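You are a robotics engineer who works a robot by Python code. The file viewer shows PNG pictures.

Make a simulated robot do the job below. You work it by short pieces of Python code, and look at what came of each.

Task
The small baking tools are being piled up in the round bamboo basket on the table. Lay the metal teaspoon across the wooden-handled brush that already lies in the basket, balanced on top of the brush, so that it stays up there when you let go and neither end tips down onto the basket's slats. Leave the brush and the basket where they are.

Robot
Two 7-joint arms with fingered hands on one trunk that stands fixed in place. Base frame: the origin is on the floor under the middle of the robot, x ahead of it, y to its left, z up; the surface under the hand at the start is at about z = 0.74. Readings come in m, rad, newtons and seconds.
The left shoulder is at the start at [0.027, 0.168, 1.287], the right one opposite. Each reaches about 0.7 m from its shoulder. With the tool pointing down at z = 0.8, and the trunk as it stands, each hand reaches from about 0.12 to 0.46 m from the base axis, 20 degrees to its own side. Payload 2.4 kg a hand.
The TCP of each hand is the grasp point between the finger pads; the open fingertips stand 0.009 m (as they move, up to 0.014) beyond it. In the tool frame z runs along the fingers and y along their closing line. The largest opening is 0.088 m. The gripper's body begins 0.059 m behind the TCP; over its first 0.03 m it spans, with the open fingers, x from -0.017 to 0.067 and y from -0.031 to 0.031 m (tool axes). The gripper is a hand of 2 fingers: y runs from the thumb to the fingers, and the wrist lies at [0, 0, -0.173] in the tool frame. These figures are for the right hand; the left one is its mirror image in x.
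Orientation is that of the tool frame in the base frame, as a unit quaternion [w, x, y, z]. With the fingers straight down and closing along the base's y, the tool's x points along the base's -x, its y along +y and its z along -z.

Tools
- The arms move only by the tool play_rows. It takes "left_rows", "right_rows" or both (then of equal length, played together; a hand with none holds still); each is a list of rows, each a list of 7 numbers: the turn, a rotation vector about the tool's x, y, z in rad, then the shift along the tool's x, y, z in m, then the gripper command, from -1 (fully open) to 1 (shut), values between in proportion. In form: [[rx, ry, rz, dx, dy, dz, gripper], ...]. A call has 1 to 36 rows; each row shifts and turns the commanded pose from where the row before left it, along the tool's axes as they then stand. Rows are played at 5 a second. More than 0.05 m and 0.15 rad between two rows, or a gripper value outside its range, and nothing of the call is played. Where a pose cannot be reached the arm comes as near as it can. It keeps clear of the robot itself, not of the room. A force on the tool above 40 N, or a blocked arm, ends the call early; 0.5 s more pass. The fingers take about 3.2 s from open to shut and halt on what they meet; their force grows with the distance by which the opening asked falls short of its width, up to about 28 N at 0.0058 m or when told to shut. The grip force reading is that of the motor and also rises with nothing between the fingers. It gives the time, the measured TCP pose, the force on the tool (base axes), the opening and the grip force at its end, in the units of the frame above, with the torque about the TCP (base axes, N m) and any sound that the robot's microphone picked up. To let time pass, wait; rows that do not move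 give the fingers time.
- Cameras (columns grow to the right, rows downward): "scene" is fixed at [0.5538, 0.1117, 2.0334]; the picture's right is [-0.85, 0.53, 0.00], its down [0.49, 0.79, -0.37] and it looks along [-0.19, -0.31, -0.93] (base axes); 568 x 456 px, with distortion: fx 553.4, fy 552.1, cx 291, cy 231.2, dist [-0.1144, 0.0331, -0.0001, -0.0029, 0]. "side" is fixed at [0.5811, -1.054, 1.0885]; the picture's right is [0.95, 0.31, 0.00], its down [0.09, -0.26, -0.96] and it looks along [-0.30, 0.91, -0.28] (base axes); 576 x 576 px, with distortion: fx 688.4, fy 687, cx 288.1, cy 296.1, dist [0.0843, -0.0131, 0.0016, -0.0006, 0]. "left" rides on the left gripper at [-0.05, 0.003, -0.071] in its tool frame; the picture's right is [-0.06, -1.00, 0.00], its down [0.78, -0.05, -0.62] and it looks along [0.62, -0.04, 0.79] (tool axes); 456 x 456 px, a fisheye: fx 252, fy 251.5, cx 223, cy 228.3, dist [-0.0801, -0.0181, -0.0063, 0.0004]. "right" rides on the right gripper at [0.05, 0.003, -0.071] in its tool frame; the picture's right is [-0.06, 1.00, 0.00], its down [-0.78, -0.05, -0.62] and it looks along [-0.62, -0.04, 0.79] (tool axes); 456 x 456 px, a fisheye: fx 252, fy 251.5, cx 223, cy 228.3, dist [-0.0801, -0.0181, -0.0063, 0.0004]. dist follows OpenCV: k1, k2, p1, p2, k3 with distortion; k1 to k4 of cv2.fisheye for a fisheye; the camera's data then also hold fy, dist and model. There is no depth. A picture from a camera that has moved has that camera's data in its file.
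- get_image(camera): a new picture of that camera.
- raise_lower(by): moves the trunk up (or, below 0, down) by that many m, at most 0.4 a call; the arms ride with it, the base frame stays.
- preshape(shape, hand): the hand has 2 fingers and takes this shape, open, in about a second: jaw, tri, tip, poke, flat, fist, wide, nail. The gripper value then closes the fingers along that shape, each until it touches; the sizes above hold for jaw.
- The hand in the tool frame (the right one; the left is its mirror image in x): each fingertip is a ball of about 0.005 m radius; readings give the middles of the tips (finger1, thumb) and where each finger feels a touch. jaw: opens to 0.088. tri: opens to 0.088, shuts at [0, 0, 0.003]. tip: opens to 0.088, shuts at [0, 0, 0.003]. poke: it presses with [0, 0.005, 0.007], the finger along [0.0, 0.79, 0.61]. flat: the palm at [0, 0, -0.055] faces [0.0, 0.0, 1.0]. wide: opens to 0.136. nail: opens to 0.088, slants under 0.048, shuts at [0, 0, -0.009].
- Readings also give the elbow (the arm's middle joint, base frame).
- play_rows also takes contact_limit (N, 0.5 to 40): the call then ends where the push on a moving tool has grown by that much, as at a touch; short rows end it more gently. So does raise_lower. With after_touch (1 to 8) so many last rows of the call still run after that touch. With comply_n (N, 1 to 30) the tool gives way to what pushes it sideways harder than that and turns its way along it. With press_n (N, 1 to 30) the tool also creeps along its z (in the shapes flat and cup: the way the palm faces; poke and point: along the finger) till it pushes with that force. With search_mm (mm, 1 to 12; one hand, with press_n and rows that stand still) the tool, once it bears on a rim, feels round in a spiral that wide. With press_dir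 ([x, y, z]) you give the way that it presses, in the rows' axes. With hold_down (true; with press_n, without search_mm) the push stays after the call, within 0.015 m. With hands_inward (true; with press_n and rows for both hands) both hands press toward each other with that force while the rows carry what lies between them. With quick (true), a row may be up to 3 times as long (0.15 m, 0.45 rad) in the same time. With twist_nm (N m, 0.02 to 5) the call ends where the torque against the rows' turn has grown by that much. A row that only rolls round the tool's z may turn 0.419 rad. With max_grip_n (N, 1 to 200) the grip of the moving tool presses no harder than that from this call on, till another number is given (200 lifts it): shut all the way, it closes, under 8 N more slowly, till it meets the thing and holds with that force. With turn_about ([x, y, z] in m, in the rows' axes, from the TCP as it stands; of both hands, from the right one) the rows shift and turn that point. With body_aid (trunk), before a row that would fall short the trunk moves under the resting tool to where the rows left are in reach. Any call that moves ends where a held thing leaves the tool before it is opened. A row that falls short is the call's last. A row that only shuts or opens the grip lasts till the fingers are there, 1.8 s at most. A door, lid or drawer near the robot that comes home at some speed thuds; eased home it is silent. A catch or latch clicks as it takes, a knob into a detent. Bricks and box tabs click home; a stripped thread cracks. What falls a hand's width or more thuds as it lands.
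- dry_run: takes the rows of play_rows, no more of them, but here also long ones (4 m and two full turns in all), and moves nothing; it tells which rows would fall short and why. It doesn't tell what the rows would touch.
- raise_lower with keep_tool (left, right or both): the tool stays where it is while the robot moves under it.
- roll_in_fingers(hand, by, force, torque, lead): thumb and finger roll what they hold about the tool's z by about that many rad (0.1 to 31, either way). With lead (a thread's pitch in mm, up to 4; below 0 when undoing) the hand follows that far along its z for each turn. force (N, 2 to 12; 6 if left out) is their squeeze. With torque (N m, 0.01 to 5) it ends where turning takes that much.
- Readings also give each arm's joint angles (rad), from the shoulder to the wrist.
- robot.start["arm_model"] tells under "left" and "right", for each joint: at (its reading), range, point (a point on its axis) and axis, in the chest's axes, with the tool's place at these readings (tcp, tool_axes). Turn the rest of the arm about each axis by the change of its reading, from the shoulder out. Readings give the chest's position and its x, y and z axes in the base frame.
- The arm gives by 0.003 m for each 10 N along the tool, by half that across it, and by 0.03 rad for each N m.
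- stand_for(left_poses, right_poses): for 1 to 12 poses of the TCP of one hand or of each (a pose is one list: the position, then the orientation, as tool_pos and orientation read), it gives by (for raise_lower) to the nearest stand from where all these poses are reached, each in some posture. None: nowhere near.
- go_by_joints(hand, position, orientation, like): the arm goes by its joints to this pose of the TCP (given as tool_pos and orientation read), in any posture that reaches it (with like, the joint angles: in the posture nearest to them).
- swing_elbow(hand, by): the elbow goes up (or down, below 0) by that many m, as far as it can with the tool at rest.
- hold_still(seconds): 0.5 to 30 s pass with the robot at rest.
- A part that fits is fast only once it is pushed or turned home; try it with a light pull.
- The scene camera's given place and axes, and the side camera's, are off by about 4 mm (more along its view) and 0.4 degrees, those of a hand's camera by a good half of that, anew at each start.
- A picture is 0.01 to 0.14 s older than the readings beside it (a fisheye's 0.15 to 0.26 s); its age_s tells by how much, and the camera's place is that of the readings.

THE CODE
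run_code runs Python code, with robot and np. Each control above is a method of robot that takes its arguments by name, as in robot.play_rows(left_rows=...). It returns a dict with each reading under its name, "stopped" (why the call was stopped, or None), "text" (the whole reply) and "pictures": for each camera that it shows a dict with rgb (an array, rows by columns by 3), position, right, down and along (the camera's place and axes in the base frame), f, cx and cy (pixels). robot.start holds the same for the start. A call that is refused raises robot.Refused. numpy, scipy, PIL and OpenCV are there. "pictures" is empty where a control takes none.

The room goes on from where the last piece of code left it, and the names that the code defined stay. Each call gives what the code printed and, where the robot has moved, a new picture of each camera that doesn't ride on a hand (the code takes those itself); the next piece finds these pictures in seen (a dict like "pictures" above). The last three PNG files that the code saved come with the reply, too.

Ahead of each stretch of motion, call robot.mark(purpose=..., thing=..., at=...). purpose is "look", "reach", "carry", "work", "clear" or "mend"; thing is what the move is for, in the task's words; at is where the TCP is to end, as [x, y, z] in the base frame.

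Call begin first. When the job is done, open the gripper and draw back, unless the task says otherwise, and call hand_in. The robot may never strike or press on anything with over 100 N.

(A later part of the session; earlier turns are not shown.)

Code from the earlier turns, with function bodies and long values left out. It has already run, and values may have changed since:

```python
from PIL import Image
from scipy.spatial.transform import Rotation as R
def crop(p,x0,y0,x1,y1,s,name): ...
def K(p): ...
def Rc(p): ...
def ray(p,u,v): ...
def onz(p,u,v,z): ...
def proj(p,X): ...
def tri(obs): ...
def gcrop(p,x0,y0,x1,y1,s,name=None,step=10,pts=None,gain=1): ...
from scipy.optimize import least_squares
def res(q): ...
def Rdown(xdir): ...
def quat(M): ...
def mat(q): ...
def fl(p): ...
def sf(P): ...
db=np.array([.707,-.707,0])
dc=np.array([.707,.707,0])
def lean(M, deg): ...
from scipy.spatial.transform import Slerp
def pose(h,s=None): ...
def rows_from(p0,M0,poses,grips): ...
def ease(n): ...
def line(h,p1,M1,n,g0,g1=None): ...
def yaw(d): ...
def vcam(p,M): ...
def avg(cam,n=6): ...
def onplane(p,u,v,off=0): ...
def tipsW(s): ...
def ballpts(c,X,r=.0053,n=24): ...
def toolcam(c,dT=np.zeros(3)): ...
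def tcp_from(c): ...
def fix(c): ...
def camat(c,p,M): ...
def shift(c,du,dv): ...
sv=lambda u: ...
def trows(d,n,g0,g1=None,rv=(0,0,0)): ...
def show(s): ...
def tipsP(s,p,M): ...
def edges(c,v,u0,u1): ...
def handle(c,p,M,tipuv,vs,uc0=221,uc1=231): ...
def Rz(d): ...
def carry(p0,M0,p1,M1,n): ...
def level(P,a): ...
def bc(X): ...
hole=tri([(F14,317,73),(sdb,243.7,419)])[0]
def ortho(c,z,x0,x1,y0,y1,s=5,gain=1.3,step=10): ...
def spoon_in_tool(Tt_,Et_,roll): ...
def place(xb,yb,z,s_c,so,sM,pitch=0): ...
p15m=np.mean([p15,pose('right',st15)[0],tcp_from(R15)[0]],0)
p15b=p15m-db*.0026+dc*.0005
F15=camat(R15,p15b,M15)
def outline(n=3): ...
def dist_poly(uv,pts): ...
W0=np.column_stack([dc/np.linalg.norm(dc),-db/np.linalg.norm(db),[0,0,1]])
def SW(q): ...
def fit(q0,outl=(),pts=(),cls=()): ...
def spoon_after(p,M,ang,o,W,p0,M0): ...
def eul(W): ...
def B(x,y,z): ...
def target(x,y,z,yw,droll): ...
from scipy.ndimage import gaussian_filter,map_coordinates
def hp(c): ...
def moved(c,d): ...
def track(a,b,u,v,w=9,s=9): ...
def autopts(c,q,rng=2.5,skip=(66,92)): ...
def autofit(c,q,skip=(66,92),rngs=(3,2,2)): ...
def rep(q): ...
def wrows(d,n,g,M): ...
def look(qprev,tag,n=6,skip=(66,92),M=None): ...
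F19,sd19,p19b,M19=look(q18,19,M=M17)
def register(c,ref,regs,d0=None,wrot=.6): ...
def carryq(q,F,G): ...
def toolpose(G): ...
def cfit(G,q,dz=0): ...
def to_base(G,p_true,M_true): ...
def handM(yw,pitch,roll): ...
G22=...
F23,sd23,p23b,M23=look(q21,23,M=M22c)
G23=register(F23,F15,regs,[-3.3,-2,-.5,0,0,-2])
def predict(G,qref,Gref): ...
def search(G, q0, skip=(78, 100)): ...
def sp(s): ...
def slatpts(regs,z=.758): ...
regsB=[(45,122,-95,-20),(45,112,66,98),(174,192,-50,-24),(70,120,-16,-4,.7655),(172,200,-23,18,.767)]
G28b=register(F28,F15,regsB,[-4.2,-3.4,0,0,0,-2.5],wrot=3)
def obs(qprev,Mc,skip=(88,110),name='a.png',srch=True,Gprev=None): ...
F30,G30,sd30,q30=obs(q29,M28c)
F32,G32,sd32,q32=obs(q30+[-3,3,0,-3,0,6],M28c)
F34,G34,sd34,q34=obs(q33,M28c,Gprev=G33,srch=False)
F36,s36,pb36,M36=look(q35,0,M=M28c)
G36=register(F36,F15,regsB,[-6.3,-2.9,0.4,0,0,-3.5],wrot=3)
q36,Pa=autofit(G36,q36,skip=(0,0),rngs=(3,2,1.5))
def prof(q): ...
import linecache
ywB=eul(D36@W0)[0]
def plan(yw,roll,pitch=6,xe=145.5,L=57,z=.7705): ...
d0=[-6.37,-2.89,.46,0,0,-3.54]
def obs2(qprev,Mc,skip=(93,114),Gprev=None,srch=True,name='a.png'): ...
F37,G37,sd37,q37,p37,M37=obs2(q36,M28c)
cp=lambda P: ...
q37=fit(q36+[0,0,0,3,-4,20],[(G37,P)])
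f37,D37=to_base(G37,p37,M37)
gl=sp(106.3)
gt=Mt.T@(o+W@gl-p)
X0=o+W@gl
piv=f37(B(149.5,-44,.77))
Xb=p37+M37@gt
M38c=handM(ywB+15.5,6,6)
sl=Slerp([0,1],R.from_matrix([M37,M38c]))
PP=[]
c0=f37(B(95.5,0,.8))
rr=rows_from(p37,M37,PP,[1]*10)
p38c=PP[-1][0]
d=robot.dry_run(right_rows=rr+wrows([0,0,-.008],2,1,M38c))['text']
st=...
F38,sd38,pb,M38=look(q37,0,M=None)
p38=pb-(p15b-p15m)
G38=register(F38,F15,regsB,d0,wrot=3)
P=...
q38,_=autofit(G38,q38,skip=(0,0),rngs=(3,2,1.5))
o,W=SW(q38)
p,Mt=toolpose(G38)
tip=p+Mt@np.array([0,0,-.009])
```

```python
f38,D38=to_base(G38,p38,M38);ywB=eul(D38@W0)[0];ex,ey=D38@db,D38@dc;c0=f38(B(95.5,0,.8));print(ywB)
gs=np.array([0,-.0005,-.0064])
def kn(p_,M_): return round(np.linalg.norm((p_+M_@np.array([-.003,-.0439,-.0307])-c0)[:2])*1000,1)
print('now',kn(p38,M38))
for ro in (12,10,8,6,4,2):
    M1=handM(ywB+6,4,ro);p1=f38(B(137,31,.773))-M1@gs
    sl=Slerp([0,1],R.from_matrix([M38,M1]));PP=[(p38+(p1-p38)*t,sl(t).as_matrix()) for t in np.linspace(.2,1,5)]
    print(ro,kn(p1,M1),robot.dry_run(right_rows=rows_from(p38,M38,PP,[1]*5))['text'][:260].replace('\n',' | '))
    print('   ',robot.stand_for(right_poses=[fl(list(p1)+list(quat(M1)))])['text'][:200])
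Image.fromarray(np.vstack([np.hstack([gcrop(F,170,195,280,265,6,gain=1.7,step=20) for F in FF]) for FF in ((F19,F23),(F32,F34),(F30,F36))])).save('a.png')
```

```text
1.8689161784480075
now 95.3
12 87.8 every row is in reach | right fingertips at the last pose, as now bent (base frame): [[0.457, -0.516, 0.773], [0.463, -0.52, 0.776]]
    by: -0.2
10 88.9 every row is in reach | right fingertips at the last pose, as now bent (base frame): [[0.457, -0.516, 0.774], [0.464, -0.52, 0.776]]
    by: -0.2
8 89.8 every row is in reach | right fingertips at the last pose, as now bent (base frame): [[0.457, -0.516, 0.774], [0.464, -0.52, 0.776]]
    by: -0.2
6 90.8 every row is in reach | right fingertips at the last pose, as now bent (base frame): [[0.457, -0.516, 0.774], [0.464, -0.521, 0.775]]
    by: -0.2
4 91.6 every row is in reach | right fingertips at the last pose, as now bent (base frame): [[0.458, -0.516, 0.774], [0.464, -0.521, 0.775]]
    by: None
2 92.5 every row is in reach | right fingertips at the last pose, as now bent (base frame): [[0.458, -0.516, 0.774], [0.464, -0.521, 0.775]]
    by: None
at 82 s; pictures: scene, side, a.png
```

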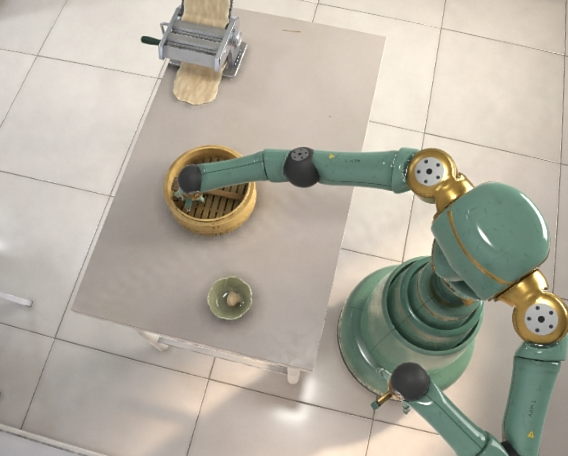

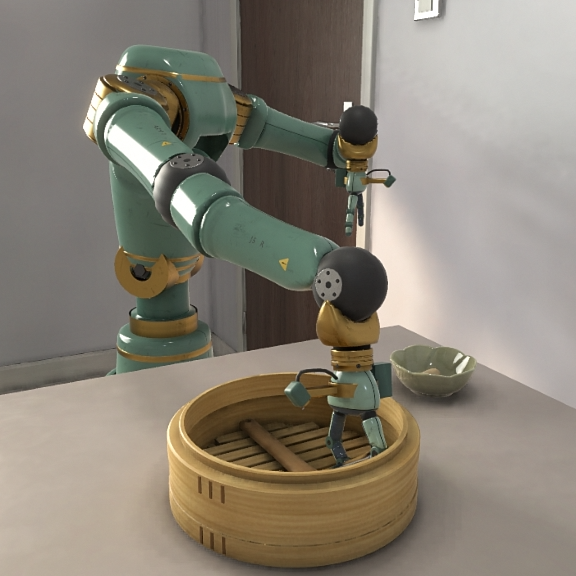

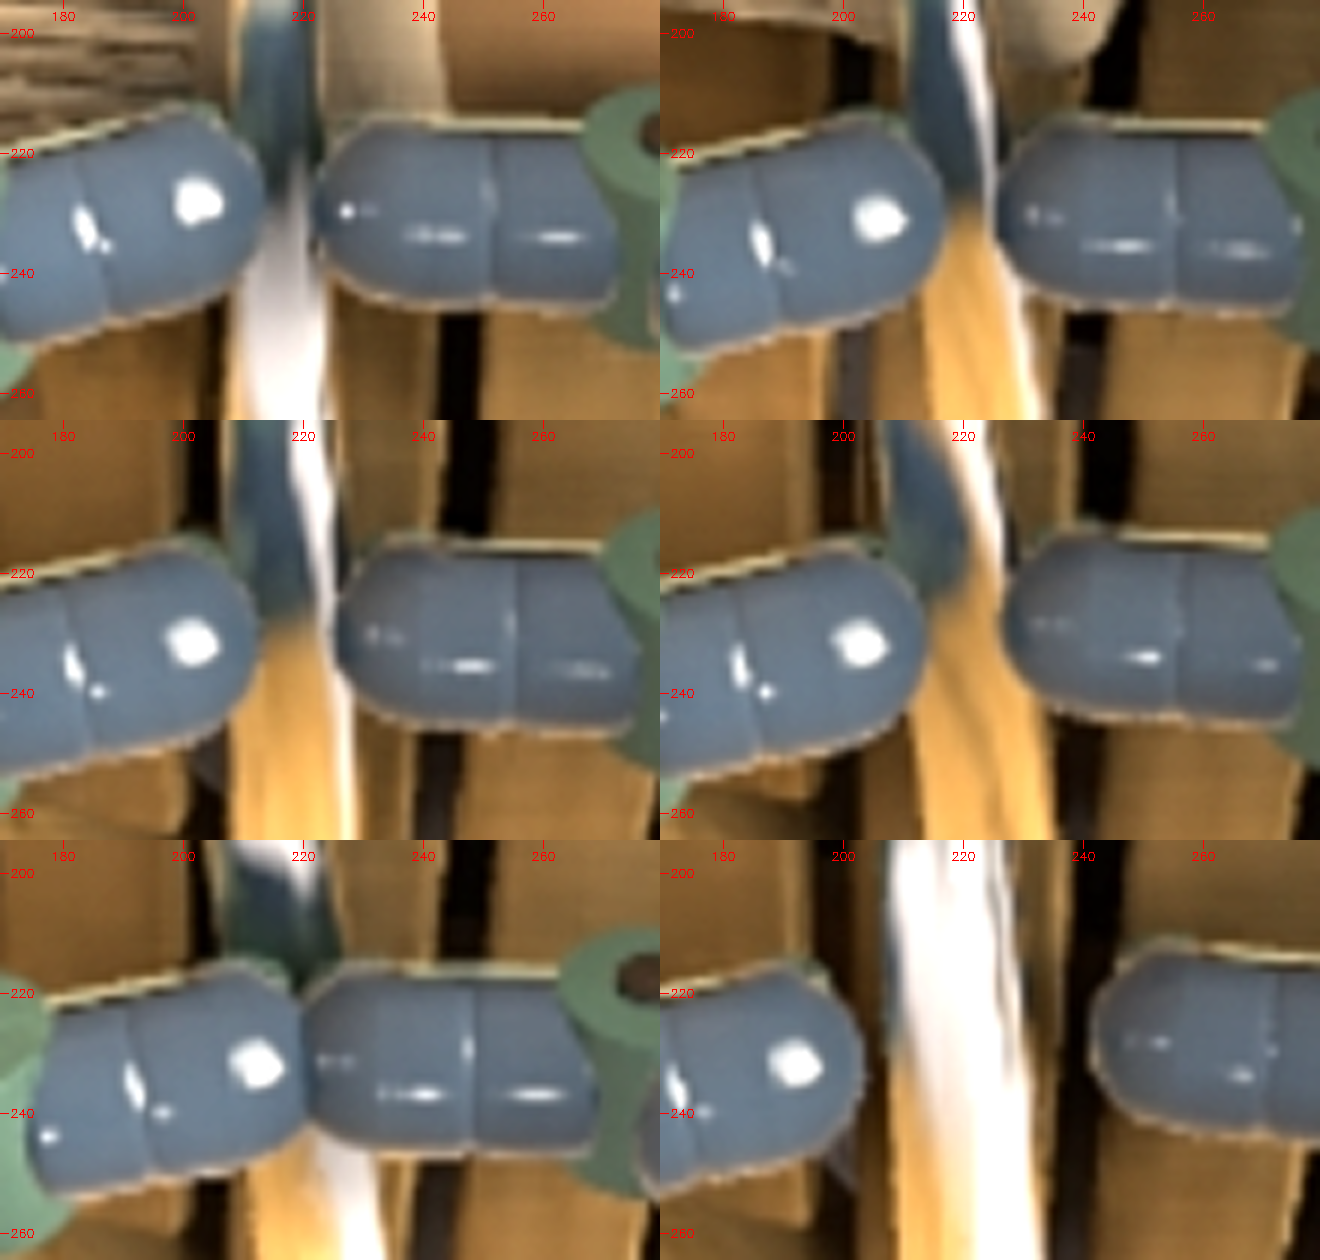

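```python
am=robot.start['arm_model']['right']
def fk(j,cp_=None,ca=None):
    cp_=np.array(st['chest position']) if cp_ is None else cp_;ca=np.array(st['chest axes']).T if ca is None else ca
    p=np.array(am['tcp']);M=np.array(am['tool_axes']).T
    for i in range(6,-1,-1):
        Rr=R.from_rotvec(np.array(am['axis'][i])/np.linalg.norm(am['axis'][i])*(j[i]-am['at'][i])).as_matrix();c=np.array(am['point'][i]);p=c+Rr@(p-c);M=Rr@M
    return cp_+ca@p,ca@M
j0=np.array(st['right_joint angles']);pf,Mf=fk(j0);print(pf,p38,R.from_matrix(Mf.T@M38).as_rotvec(degrees=True))
lo,hi=np.array(am['range']).T
def ik(p1,M1,dz=0):
    c=np.array(st['chest position'])+[0,0,dz]
    def res(j):
        p,M=fk(j,c);return np.r_[(p-(pf-p38)-p1)*1000,R.from_matrix((M@Mf.T@M38).T@M1).as_rotvec()*200,(j-j0)*.3]
    r=least_squares(res,j0,bounds=(lo+.03,hi-.03));return r.x.round(2),np.linalg.norm(r.fun[:3]).round(1),np.degrees(np.linalg.norm(r.fun[3:6])/200).round(1)
for dz in (0,-.1,-.16):
    for ro in (12,10,8,6,4):
        M1=handM(ywB+6,4,ro);p1=f38(B(137,31,.773))-M1@gs;M2=handM(ywB+24,4,ro);p2=f38(B(124,28,.767))-M2@gs
        print(dz,ro,*ik(p1,M1,dz),'|',*ik(p2,M2,dz))
```

```text
[ 0.4667 -0.517   0.768 ] [ 0.4694 -0.5189  0.7643] [-0.1766  0.082   0.004 ]
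0 12 [ 1.2   0.88 -0.99  0.51  1.14 -1.21 -2.9 ] 0.0 0.0 | [ 1.39  1.09 -1.67  0.87  1.57 -0.98 -2.97] 5.9 2.2
0 10 [ 1.36  0.83 -1.46  0.34  1.53 -1.15 -2.97] 0.4 0.1 | [ 1.4   1.08 -1.67  0.85  1.57 -1.02 -2.97] 7.7 2.9
0 8 [ 1.37  0.83 -1.51  0.34  1.57 -1.17 -2.97] 3.5 0.8 | [ 1.4   1.06 -1.67  0.83  1.57 -1.05 -2.97] 9.7 3.5
0 6 [ 1.37  0.82 -1.51  0.33  1.57 -1.19 -2.97] 6.8 1.6 | [ 1.4   1.05 -1.67  0.81  1.57 -1.08 -2.97] 11.7 4.1
0 4 [ 1.38  0.82 -1.51  0.33  1.57 -1.21 -2.97] 10.0 2.4 | [ 1.41  1.03 -1.67  0.79  1.57 -1.12 -2.97] 13.8 4.8
-0.1 12 [ 1.36  1.02 -0.99  0.78  1.11 -1.47 -2.81] 0.0 0.0 | [ 1.73  1.18 -1.79  0.99  1.57 -1.22 -2.97] 2.9 1.1
-0.1 10 [ 1.39  0.99 -1.    0.69  1.11 -1.5  -2.85] 0.0 0.0 | [ 1.73  1.16 -1.79  0.97  1.57 -1.25 -2.97] 4.5 1.7
-0.1 8 [ 1.43  0.94 -1.01  0.59  1.1  -1.51 -2.9 ] 0.0 0.0 | [ 1.72  1.15 -1.78  0.95  1.57 -1.29 -2.97] 6.2 2.4
-0.1 6 [ 1.49  0.88 -1.03  0.45  1.08 -1.52 -2.97] 0.0 0.0 | [ 1.72  1.13 -1.77  0.92  1.57 -1.32 -2.97] 8.1 3.0
-0.1 4 [ 1.65  0.87 -1.63  0.39  1.57 -1.44 -2.97] 2.3 0.6 | [ 1.72  1.11 -1.77  0.9   1.57 -1.35 -2.97] 10.0 3.6
-0.16 12 [ 1.52  1.02 -1.    0.77  1.06 -1.62 -2.84] 0.0 0.0 | [ 1.95  1.19 -1.87  1.01  1.57 -1.36 -2.97] 3.8 1.5
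-0.16 10 [ 1.55  0.98 -1.01  0.69  1.06 -1.63 -2.88] 0.0 0.0 | [ 1.94  1.17 -1.86  0.99  1.57 -1.39 -2.97] 5.5 2.1
-0.16 8 [ 1.59  0.94 -1.03  0.58  1.05 -1.65 -2.93] 0.0 0.0 | [ 1.93  1.15 -1.85  0.96  1.57 -1.42 -2.97] 7.3 2.7
-0.16 6 [ 1.73  0.89 -1.39  0.43  1.3  -1.59 -2.97] 0.0 0.0 | [ 1.92  1.13 -1.84  0.94  1.57 -1.45 -2.97] 9.2 3.3
-0.16 4 [ 1.82  0.88 -1.72  0.4   1.57 -1.55 -2.97] 3.0 0.8 | [ 1.91  1.12 -1.83  0.92  1.57 -1.48 -2.97] 11.2 3.9
at 82 s; pictures: none, as the robot has not moved
```

```python
for (x,y,z,yw) in ((137,31,.773,6),(137,31,.776,12),(126,29,.768,18),(124,28,.767,24)):
    print('==',x,y,yw)
    for pi in (-12,-4,4,12,20):
        print(pi,end=' ')
        for ro in (8,12,16):
            M1=handM(ywB+yw,pi,ro);p1=f38(B(x,y,z))-M1@gs;j,e,a=ik(p1,M1);print('| r%d'%ro,j[[2,3,6]],e,kn(p1,M1),end=' ')
        print()
```

```text
== 137 31 6
-12 | r8 [-1.12  0.56 -2.97] 10.4 87.2 | r12 [-1.11  0.59 -2.97] 5.1 85.0 | r16 [-1.04  0.63 -2.97] 0.0 82.5 
-4 | r8 [-1.33  0.46 -2.97] 6.2 88.4 | r12 [-1.31  0.49 -2.97] 0.4 86.3 | r16 [-0.92  0.68 -2.87] 0.0 84.0 
4 | r8 [-1.51  0.34 -2.97] 3.5 89.8 | r12 [-0.99  0.51 -2.9 ] 0.0 87.8 | r16 [-1.    0.71 -2.78] 0.0 85.7 
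12 | r8 [-1.29  0.21 -2.97] 3.1 91.3 | r12 [-1.07  0.5  -2.83] 0.0 89.6 | r16 [-1.07  0.7  -2.72] 0.0 87.6 
20 | r8 [-1.29  0.21 -2.9 ] 4.4 93.0 | r12 [-1.15  0.44 -2.8 ] 0.0 91.4 | r16 [-1.14  0.67 -2.68] 0.0 89.6 
== 137 31 12
-12 | r8 [-1.15  0.69 -2.97] 16.0 88.5 | r12 [-1.13  0.72 -2.97] 11.3 86.3 | r16 [-1.1   0.76 -2.97] 6.9 83.8 
-4 | r8 [-1.37  0.61 -2.97] 10.5 89.5 | r12 [-1.35  0.65 -2.97] 5.4 87.3 | r16 [-1.34  0.69 -2.97] 0.7 85.0 
4 | r8 [-1.55  0.52 -2.97] 5.6 90.7 | r12 [-1.45  0.55 -2.97] 0.1 88.6 | r16 [-0.99  0.73 -2.89] 0.0 86.4 
12 | r8 [-1.7   0.39 -2.97] 2.0 92.0 | r12 [-1.07  0.59 -2.9 ] 0.0 90.1 | r16 [-1.06  0.76 -2.8 ] 0.0 88.1 
20 | r8 [-1.69  0.25 -2.97] 0.6 93.4 | r12 [-1.14  0.6  -2.83] 0.0 91.7 | r16 [-1.13  0.76 -2.74] 0.0 89.8 
== 126 29 18
-12 | r8 [-1.15  0.83 -2.97] 18.7 79.0 | r12 [-1.13  0.86 -2.97] 14.7 76.7 | r16 [-1.09  0.9  -2.97] 11.0 74.3 
-4 | r8 [-1.39  0.77 -2.97] 12.0 79.9 | r12 [-1.37  0.81 -2.97] 7.8 77.7 | r16 [-1.36  0.85 -2.97] 4.0 75.3 
4 | r8 [-1.59  0.7  -2.97] 5.4 81.0 | r12 [-1.58  0.74 -2.97] 1.0 78.9 | r16 [-0.99  0.85 -2.94] 0.0 76.7 
12 | r8 [-1.32  0.62 -2.97] 0.0 82.2 | r12 [-1.06  0.78 -2.91] 0.0 80.4 | r16 [-1.06  0.9  -2.83] 0.0 78.3 
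20 | r8 [-1.14  0.66 -2.9 ] 0.0 83.6 | r12 [-1.13  0.81 -2.82] 0.0 81.9 | r16 [-1.13  0.93 -2.75] 0.0 80.1 
== 124 28 24
-12 | r8 [-1.21  0.92 -2.97] 24.4 77.7 | r12 [-1.19  0.96 -2.97] 20.7 75.5 | r16 [-1.16  0.99 -2.97] 17.4 73.1 
-4 | r8 [-1.46  0.88 -2.97] 17.0 78.4 | r12 [-1.45  0.92 -2.97] 13.4 76.2 | r16 [-1.44  0.96 -2.97] 10.1 73.9 
4 | r8 [-1.67  0.83 -2.97] 9.7 79.3 | r12 [-1.67  0.87 -2.97] 5.9 77.3 | r16 [-1.68  0.91 -2.97] 2.6 75.0 
12 | r8 [-1.84  0.75 -2.97] 2.3 80.4 | r12 [-1.25  0.83 -2.97] 0.0 78.5 | r16 [-1.06  0.94 -2.93] 0.0 76.4 
20 | r8 [-1.14  0.77 -2.95] 0.0 81.6 | r12 [-1.13  0.89 -2.88] 0.0 79.9 | r16 [-1.13  0.99 -2.82] 0.0 78.0
at 82 s; pictures: none, as the robot has not moved
```

```python
robot.mark(purpose='mend',thing='metal teaspoon',at=fl(p38+[0,0,-.007]))
st=robot.play_rows(right_rows=wrows([0,0,-.007],5,1,M38)+[[0,0,0,0,0,0,1]],contact_limit=2.5);show(st)
d0=[-6.7,-3.4,.3,0,0,-3.3]
F39,G39,sd39,q39,p39,M39=obs2(q38+[0,0,1.5,0,4.5,0],M38,skip=(0,0),srch=False);print(track(sd38,sd39,210,490))
```

```text
time_s: 83.2
right_tool_pos: [0.4693, -0.5179, 0.7577]
right_orientation: [0.0, -0.434, 0.891, -0.134]
right_contact_force: [1.0, 1.0, 0.1]
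right_torque: [-0.04, 0.0, 0.02]
right_gripper_width: 0.0
right_grip_force: 2.6
right_shape: nail
right_fingertips: [[0.0, 0.002, -0.009], [-0.0005, -0.0055, -0.0098]]
right_touch: [[-0.0007, 0.0177, -0.0043], -]
right_joint angles: [1.234, 0.799, -1.023, 0.394, 1.079, -1.152, -2.88]
right_elbow: [0.2401, -0.3454, 0.9861]
right joints allow a turn about the tool's z of: [5.934, 0.0]
trunk travel left (down, up): [-0.294, 0.556]
chest position: [0.033, -0.0011, 1.0669]
chest axes: [[0.9926, 0.0001, -0.1214], [0.0, 1.0, 0.0006], [0.1214, -0.0006, 0.9926]]
reg [-7.12 -3.66 -0.39 -0.09 -0.01 -3.2 ] 1.13
auto [ 390.28 -596.14  766.81    6.59   -8.52  -10.03] 156 med 0.33
s0 (145.7 -66.1 z766.8)  s25 (143.1 -41.3 z769.1)  s45 (140.6 -21.8 z773.1)  s77 (137.3 10.0 z775.6)  s125 (133.2 58.5 z774.5)
x138 y-18:s49.1 z774.5 | y0:s67.2 z776.1 | y17:s83.9 z775.3 | z25 769.1 z125 774.5  yaw 6.6 pitch -8.5 roll -10.0
in tool [ -1.7   4.  -17.3] tip [141.2  37.8] 766.1
(array([0.  , 0.05]), np.float32(1.0))
at 83 s; pictures: scene, side, a.png
```

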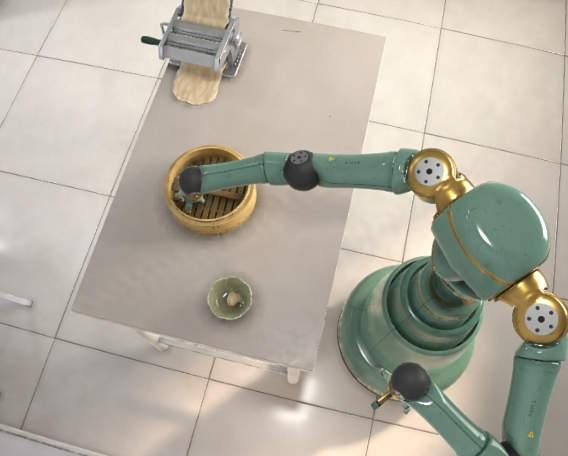

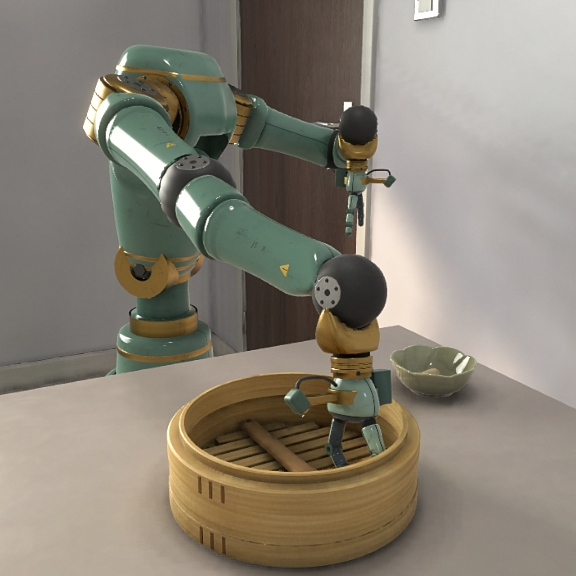

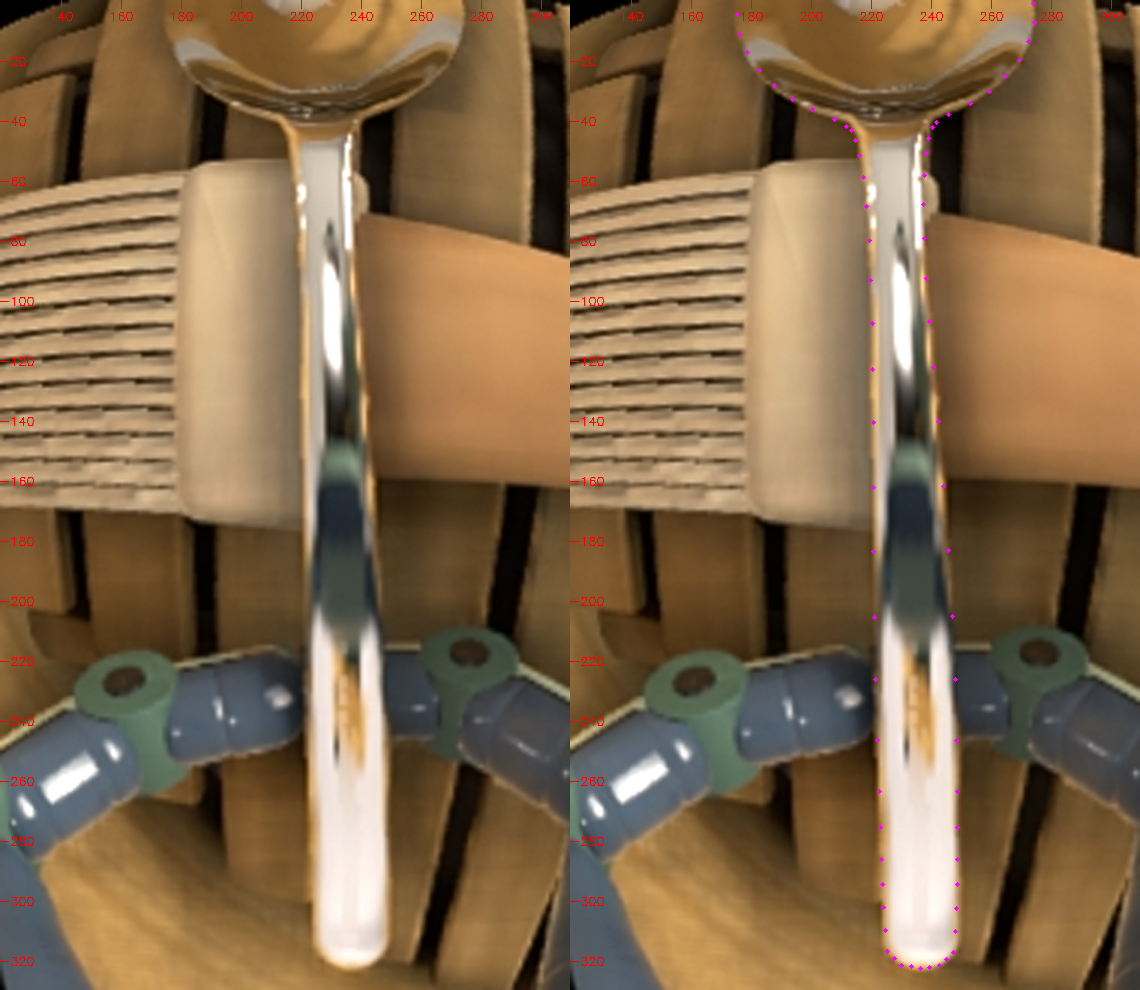

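```python
rr=wrows(-ex*.003,4,.69,M39)
for r_,g_ in zip(rr,(.88,.78,.69,.69)): r_[6]=g_
st=robot.play_rows(right_rows=rr+[[0,0,0,0,0,0,.69]]*2);show(st)
F40,G40,sd40,q40,p40,M40=obs2(q39,M38,skip=(0,0),srch=False);print(track(sd39,sd40,210,490))
```

```text
time_s: 85.0
right_tool_pos: [0.4658, -0.5163, 0.7586]
right_orientation: [-0.001, -0.434, 0.891, -0.134]
right_contact_force: [0.0, 0.6, 1.6]
right_mean force: [0.85, -0.33, 1.46]
right_torque: [0.01, 0.05, -0.01]
right_gripper_width: 0.0145
right_grip_force: 0.0
right_shape: nail
right_fingertips: [[0.0001, 0.0134, -0.0089], [0.0002, -0.0121, -0.0087]]
right_touch: [[-0.001, 0.0297, -0.0066], -]
right_joint angles: [1.199, 0.848, -1.021, 0.506, 1.08, -1.175, -2.822]
right_elbow: [0.2296, -0.355, 0.984]
right joints allow a turn about the tool's z of: [5.934, -0.175]
trunk travel left (down, up): [-0.294, 0.556]
chest position: [0.033, -0.001, 1.0669]
chest axes: [[0.9926, 0.0001, -0.1213], [0.0, 1.0, 0.0006], [0.1213, -0.0006, 0.9926]]
reg [-5.69 -3.37  0.4  -0.11 -0.02 -4.1 ] 0.97
auto [ 389.95 -595.68  766.29    6.09   -9.2    -8.63] 145 med 0.25
s0 (145.1 -66.0 z766.3)  s25 (142.7 -41.2 z768.8)  s45 (140.4 -21.8 z773.1)  s77 (137.4 10.0 z776.0)  s125 (133.5 58.6 z775.4)
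x138 y-18:s49.0 z774.5 | y0:s67.2 z776.3 | y17:s83.9 z775.8 | z25 768.8 z125 775.4  yaw 6.1 pitch -9.2 roll -8.6
in tool [ -1.4   1.1 -15.5] tip [138.   38.1] 767.7
(array([0.  , 0.05]), np.float32(1.0))
at 85 s; pictures: scene, side, a.png
```

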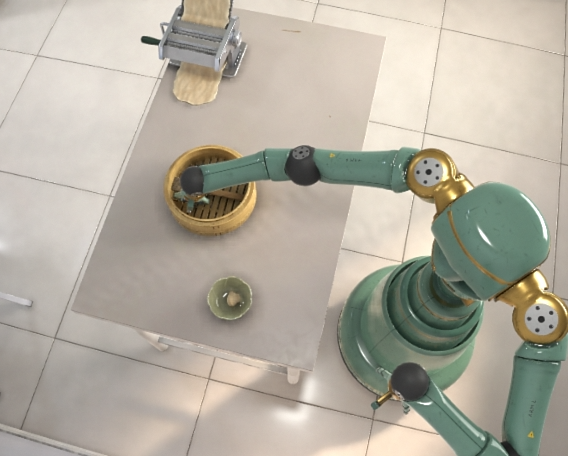

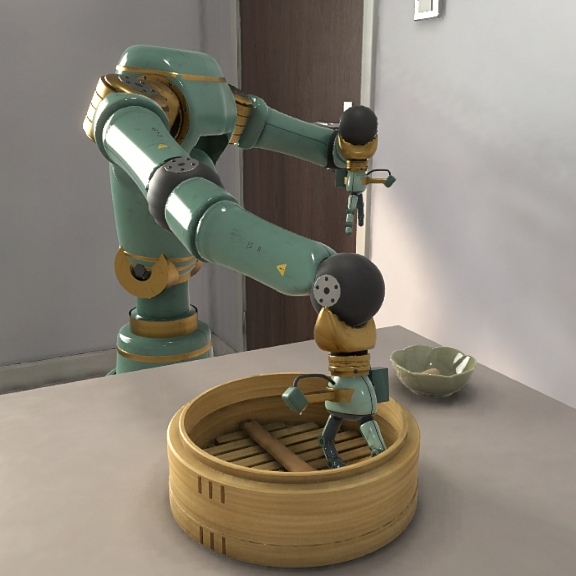

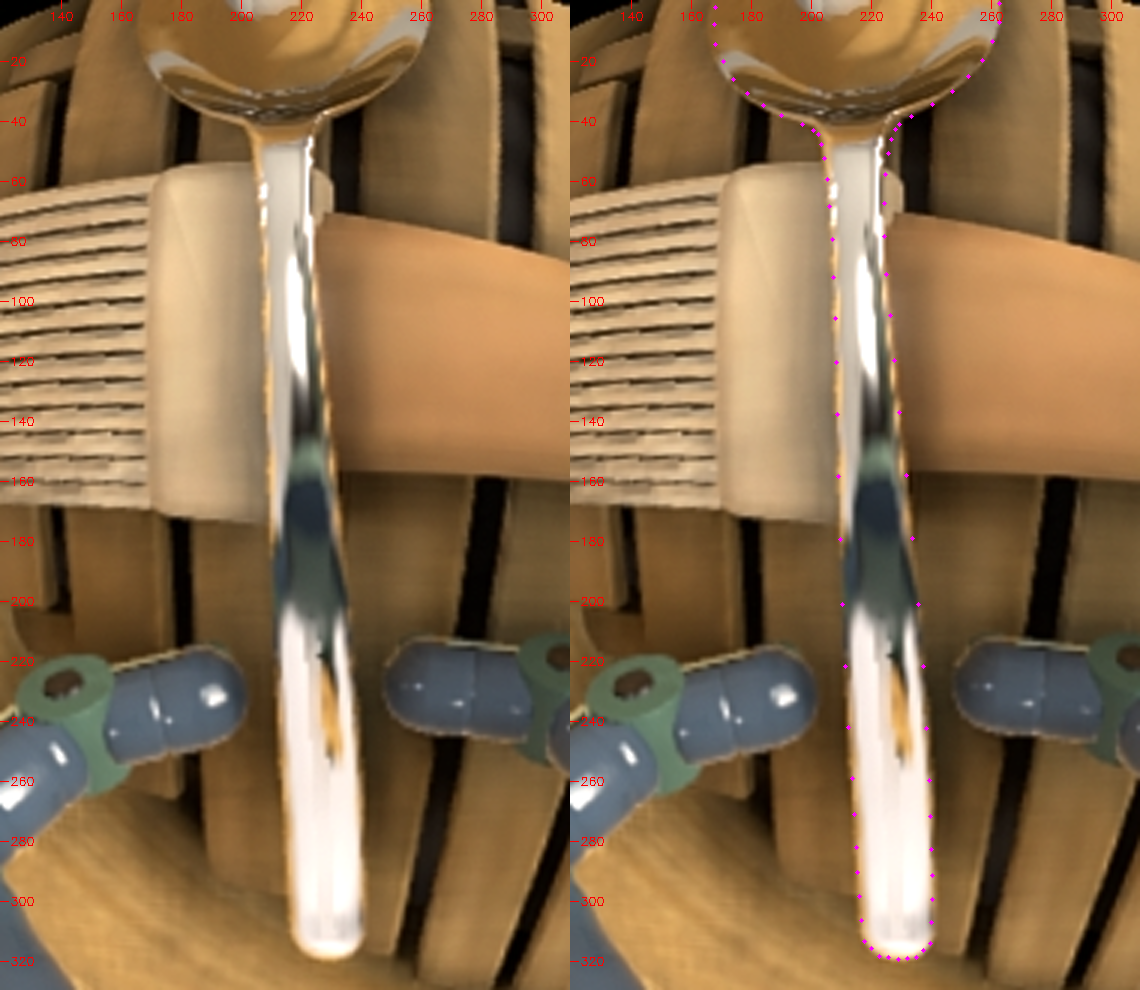

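```python
f40,D40=to_base(G40,p40,M40);ywB=eul(D40@W0)[0];ex,ey=D40@db,D40@dc;c0=f40(B(95.5,0,.8));print(ywB)
f39,_=to_base(G39,p39,M39)
gl=sp(99)
XB=np.mean([f(SW(q)[0]+SW(q)[1]@gl) for f,q in ((f39,q39),(f40,q40))],0);print([f(SW(q)[0]+SW(q)[1]@gl) for f,q in ((f39,q39),(f40,q40))])
g0=M40.T@(XB-p40);g1=np.array([0,-.0006,-.0066]);print(g0*1000)
M41c=handM(ywB+6.5,13,12);sl=Slerp([0,1],R.from_matrix([M40,M41c]));PP=[]
for t in np.clip(ease(8),0,1):
    Mx=sl(t).as_matrix();g_=g0+(g1-g0)*t;PP.append((XB-Mx@g_,Mx))
print([kn(*a) for a in [(p40,M40)]+PP],ik(*PP[-1]));p41c=PP[-1][0]
rr=rows_from(p40,M40,PP,[.69]*8)
robot.mark(purpose='mend',thing='metal teaspoon',at=fl(p41c))
st=robot.play_rows(right_rows=rr+[[0,0,0,0,0,0,.69]]*2,contact_limit=4);show(st);print(p41c)
d0=[-6.3,-3.4,.3,0,0,-3.6]
F41,G41,sd41,q41,p41,M41=obs2(q40,M41c,skip=(0,0),srch=False);print(track(sd40,sd41,210,490),p41,M41.T@(XB-p41)*1000)
```

```text
2.3495102568549755
[array([ 0.4609, -0.5167,  0.7737]), array([ 0.4595, -0.5166,  0.7735])]
[  5.6352   0.5509 -14.9874]
[np.float64(92.4), np.float64(92.3), np.float64(92.0), np.float64(91.6), np.float64(91.2), np.float64(90.8), np.float64(90.6), np.float64(90.4), np.float64(90.3)] (array([ 1.23,  0.85, -1.08,  0.54,  1.02, -1.25, -2.82]), np.float64(0.0), np.float64(0.0))
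time_s: 87.2
right_tool_pos: [0.4621, -0.5183, 0.7656]
right_orientation: [-0.052, -0.456, 0.877, -0.145]
right_contact_force: [-0.2, -0.3, -0.3]
right_mean force: [-0.14, -0.02, 0.19]
right_torque: [-0.02, 0.0, 0.02]
right_gripper_width: 0.0144
right_grip_force: 0.0
right_shape: nail
right_fingertips: [[-0.0003, 0.0127, -0.0082], [0.0002, -0.0121, -0.0087]]
right_joint angles: [1.229, 0.843, -1.073, 0.527, 1.011, -1.243, -2.822]
right_elbow: [0.2347, -0.3525, 0.9894]
right joints allow a turn about the tool's z of: [5.934, -0.175]
trunk travel left (down, up): [-0.294, 0.556]
chest position: [0.0331, -0.0012, 1.0669]
chest axes: [[0.9926, 0.0001, -0.1214], [0.0, 1.0, 0.0007], [0.1214, -0.0007, 0.9926]]
[ 0.46   -0.5183  0.7672]
reg [-6.31 -3.85  0.76 -0.02  0.   -2.99] 0.91
auto [ 390.89 -596.81  766.9     7.02   -8.57  -10.34] 158 med 0.27
s0 (146.6 -66.2 z766.9)  s25 (143.8 -41.4 z769.2)  s45 (141.2 -21.9 z773.2)  s77 (137.7 9.8 z775.8)  s125 (133.2 58.4 z774.7)
x139 y-18:s49.2 z774.6 | y0:s67.3 z776.2 | y17:s84.1 z775.5 | z25 769.2 z125 774.7  yaw 7.0 pitch -8.6 roll -10.3
in tool [ 0.5  0.2 -7. ] tip [135.6  33.3] 775.3
(array([0.01, 0.04]), np.float32(1.0)) [ 0.4611 -0.5187  0.766 ] [ 0.5757  0.2278 -7.9003]
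at 87 s; pictures: scene, side, a.png
```

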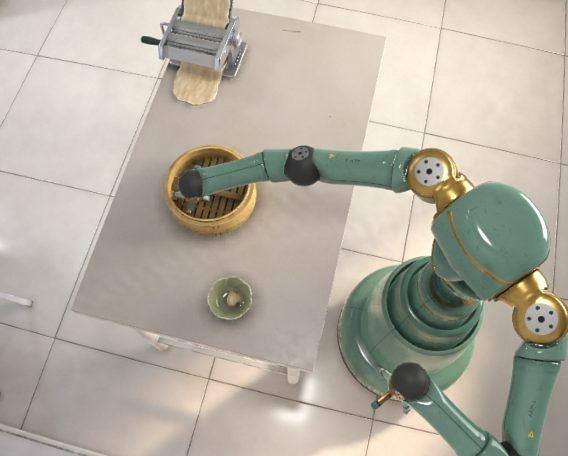

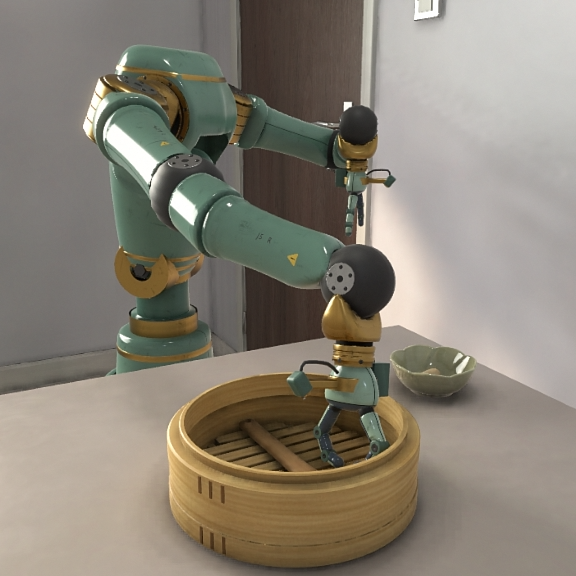

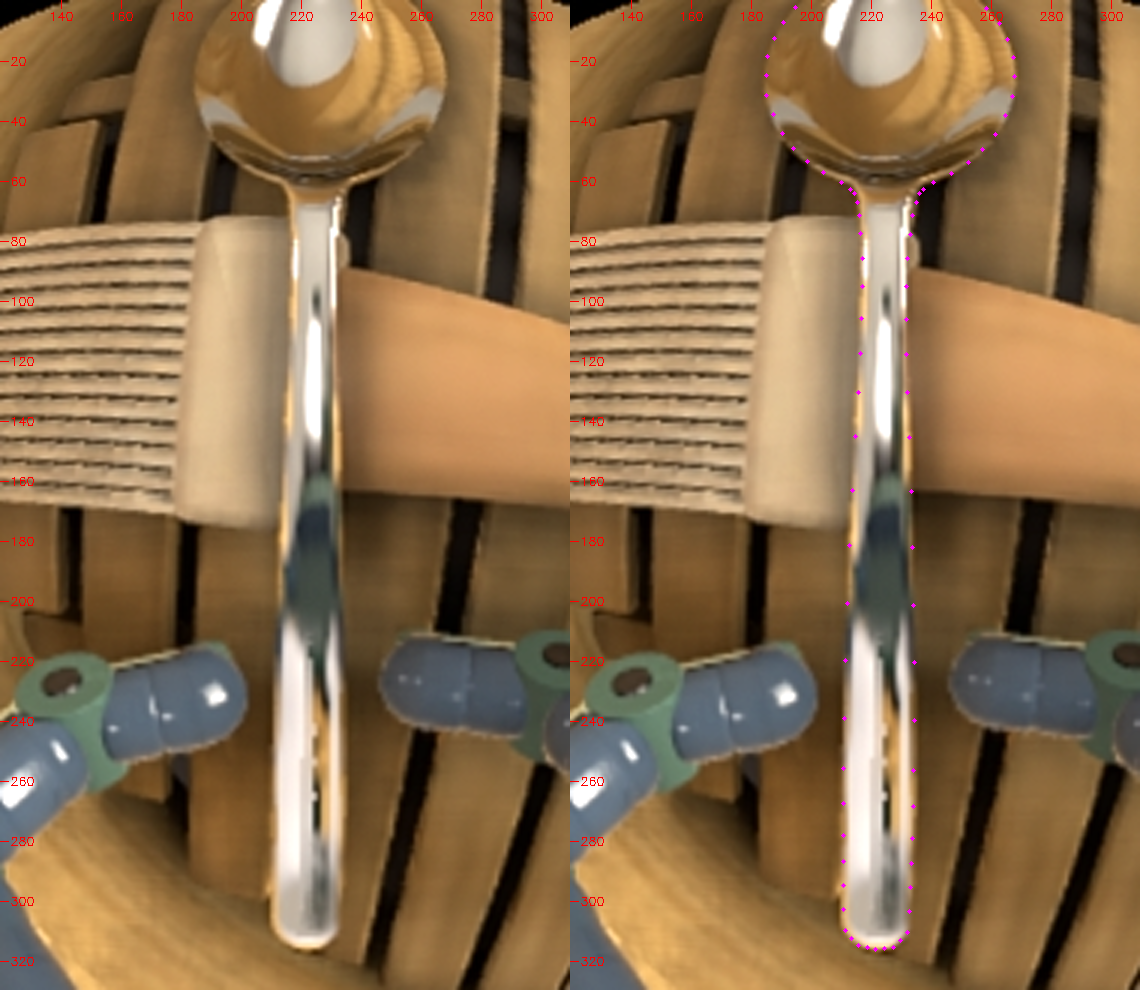

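```python
st=robot.play_rows(right_rows=trows([0,.0004,-.0009],2,.69)+[[0,0,0,0,0,0,.69]]);print(st['right_tool_pos'],st['right_joint angles'])
F42,G42,sd42,q42,p42,M42=obs2(q41,M41c,skip=(0,0),srch=False)
p,Mt=toolpose(G42);o,W=SW(q42);g=Mt.T@(o+W@gl-p)*1000
if -6.9<g[2]<-5.4:
    st=robot.play_rows(right_rows=[[0,0,0,0,0,0,1]]*4,max_grip_n=3);show(st)
    F43,G43,sd43,q43,p43,M43=obs2(q42,M41c,skip=(90,109),srch=False)
```

```text
[0.46, -0.5177, 0.7667] [1.225, 0.852, -1.072, 0.545, 1.012, -1.246, -2.815]
reg [-5.75 -3.86 -0.35  0.    0.   -2.95] 0.88
auto [ 390.93 -596.79  766.88    7.02   -8.52  -10.48] 160 med 0.32
s0 (146.6 -66.1 z766.9)  s25 (143.8 -41.3 z769.1)  s45 (141.2 -21.9 z773.1)  s77 (137.7 9.9 z775.7)  s125 (133.3 58.4 z774.6)
x139 y-18:s49.1 z774.6 | y0:s67.3 z776.1 | y17:s84.0 z775.4 | z25 769.1 z125 774.6  yaw 7.0 pitch -8.5 roll -10.5
in tool [ 0.6 -0.1 -6.9] tip [135.3  33.4] 775.2
time_s: 89.3
right_tool_pos: [0.4601, -0.5175, 0.7668]
right_orientation: [-0.052, -0.456, 0.877, -0.145]
right_contact_force: [-0.8, 0.3, 0.5]
right_mean force: [-0.09, 0.26, 0.31]
right_torque: [0.01, 0.02, -0.02]
right_gripper_width: 0.0048
right_grip_force: 3.4
right_shape: nail
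right_fingertips: [[-0.0003, 0.0074, -0.0085], [-0.0003, -0.0082, -0.0097]]
right_touch: [[0.0016, 0.0026, -0.0054], [-0.0007, -0.0047, -0.0061]]
right_joint angles: [1.225, 0.852, -1.072, 0.545, 1.012, -1.248, -2.815]
right_elbow: [0.2314, -0.3537, 0.988]
right joints allow a turn about the tool's z of: [5.934, -0.175]
trunk travel left (down, up): [-0.294, 0.556]
chest position: [0.033, -0.0011, 1.0669]
chest axes: [[0.9926, 0.0001, -0.1214], [0.0, 1.0, 0.0006], [0.1214, -0.0006, 0.9926]]
reg [-6.32 -3.67  0.05 -0.03 -0.01 -3.36] 0.93
auto [ 388.6  -594.97  771.77    5.54   -5.12  -14.6 ] 139 med 0.26
s0 (143.6 -66.5 z771.8)  s25 (141.6 -41.5 z772.6)  s45 (139.4 -21.8 z775.4)  s77 (136.9 10.1 z776.1)  s125 (134.3 58.6 z772.2)
x137 y-18:s48.9 z776.5 | y0:s67.0 z777.1 | y17:s83.8 z775.4 | z25 772.6 z125 772.2  yaw 5.5 pitch -5.1 roll -14.6
in tool [ 0.1 -0.5 -5.4] tip [134.9  33.3] 775.8
at 89 s; pictures: scene, side, a.png
```

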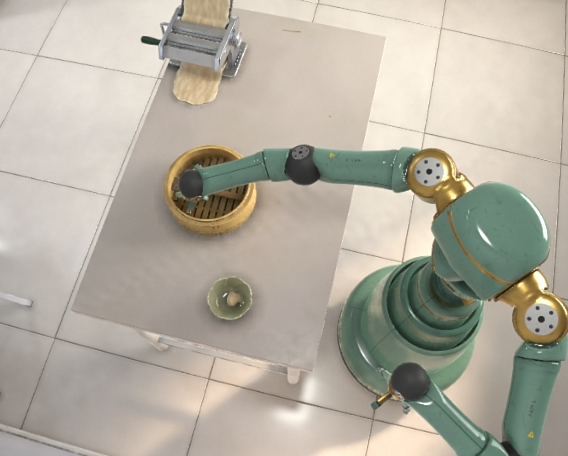

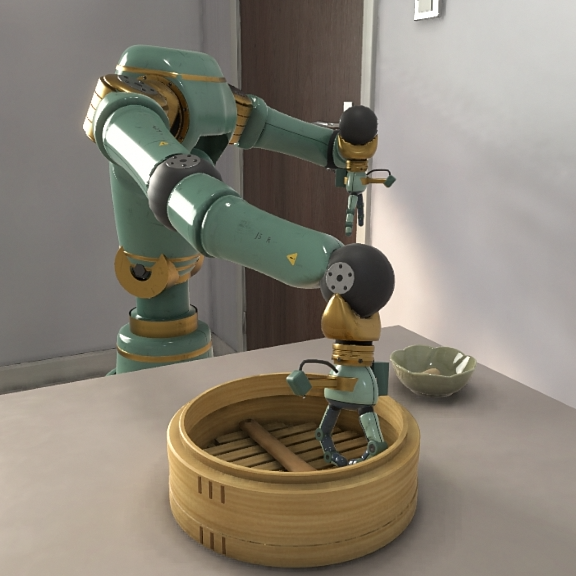

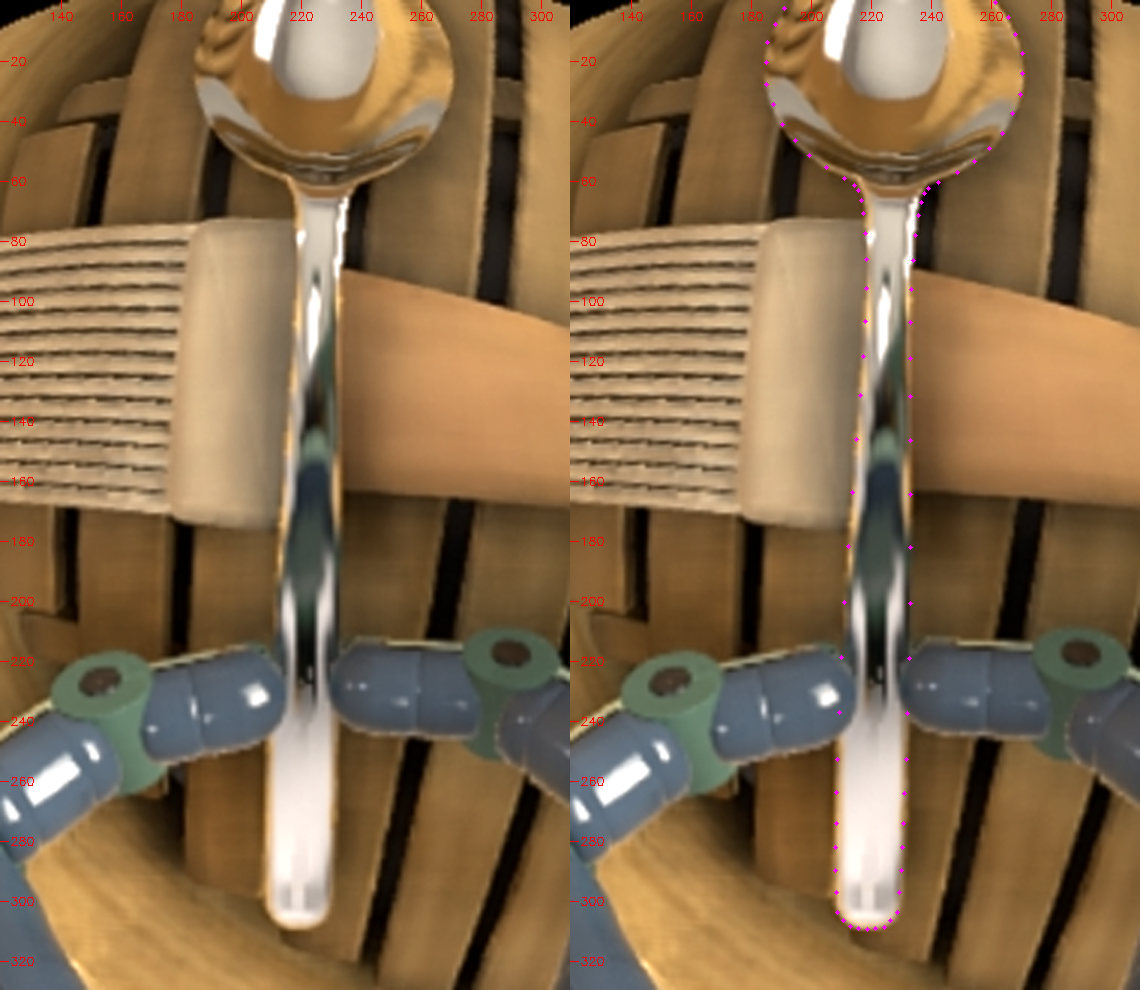

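```python
def samp(G,X):
    uv=proj(G,X);g=G['rgb'].astype(float).mean(2);return map_coordinates(g,[uv[:,1],uv[:,0]],order=3)
def sweep(Ga,Gb,x0,x1,y0,y1,zs=np.arange(762,776,.1),sg=6):
    xs=np.arange(x0,x1,.25);ys=np.arange(y0,y1,.25);A,Bq=np.meshgrid(xs,ys);X=hole+A.reshape(-1,1)*db/1000+Bq.reshape(-1,1)*dc/1000;out=[]
    for z in zs:
        X[:,2]=z/1000;a,b=[samp(G,X).reshape(A.shape) for G in (Ga,Gb)];a=a-gaussian_filter(a,sg);b=b-gaussian_filter(b,sg);out.append((a*b).sum()/np.sqrt((a*a).sum()*(b*b).sum()))
    i=np.argmax(out);return '%.1f(%.2f)'%(zs[i],out[i])
print([np.round(bc(G['position']),1) for G in (G22,G23,G36,G40,G41)])
for Ga,Gb in ((G22,G41),(G23,G42),(G22,G36),(G22,G40)):
    print([sweep(Ga,Gb,160,175,y,y+6,np.arange(763,774,.2)) for y in (-17,-11,-5,1,7,11)])
Image.fromarray(np.vstack([np.hstack([ortho(G,.769,115,185,-25,25,9,1.4) for G in GG]) for GG in ((G22,G41),(G28b,G43))])).save('a.png')
```

```text
[array([127.1, -22.4]), array([127.1, -22.9]), array([126.7,  -7.6]), array([122. ,  -7.2]), array([123.2,  -4.9])]
['763.0(0.88)', '773.8(0.89)', '773.0(0.79)', '772.2(0.72)', '771.2(0.68)', '770.8(0.51)']
['772.8(0.90)', '772.0(0.89)', '771.2(0.77)', '770.4(0.74)', '769.8(0.66)', '769.4(0.61)']
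['773.8(0.69)', '773.8(0.87)', '773.2(0.77)', '772.6(0.70)', '771.6(0.63)', '772.8(0.53)']
['763.0(0.73)', '773.8(0.77)', '773.0(0.77)', '771.6(0.76)', '769.8(0.59)', '769.0(0.51)']
at 89 s; pictures: a.png
```

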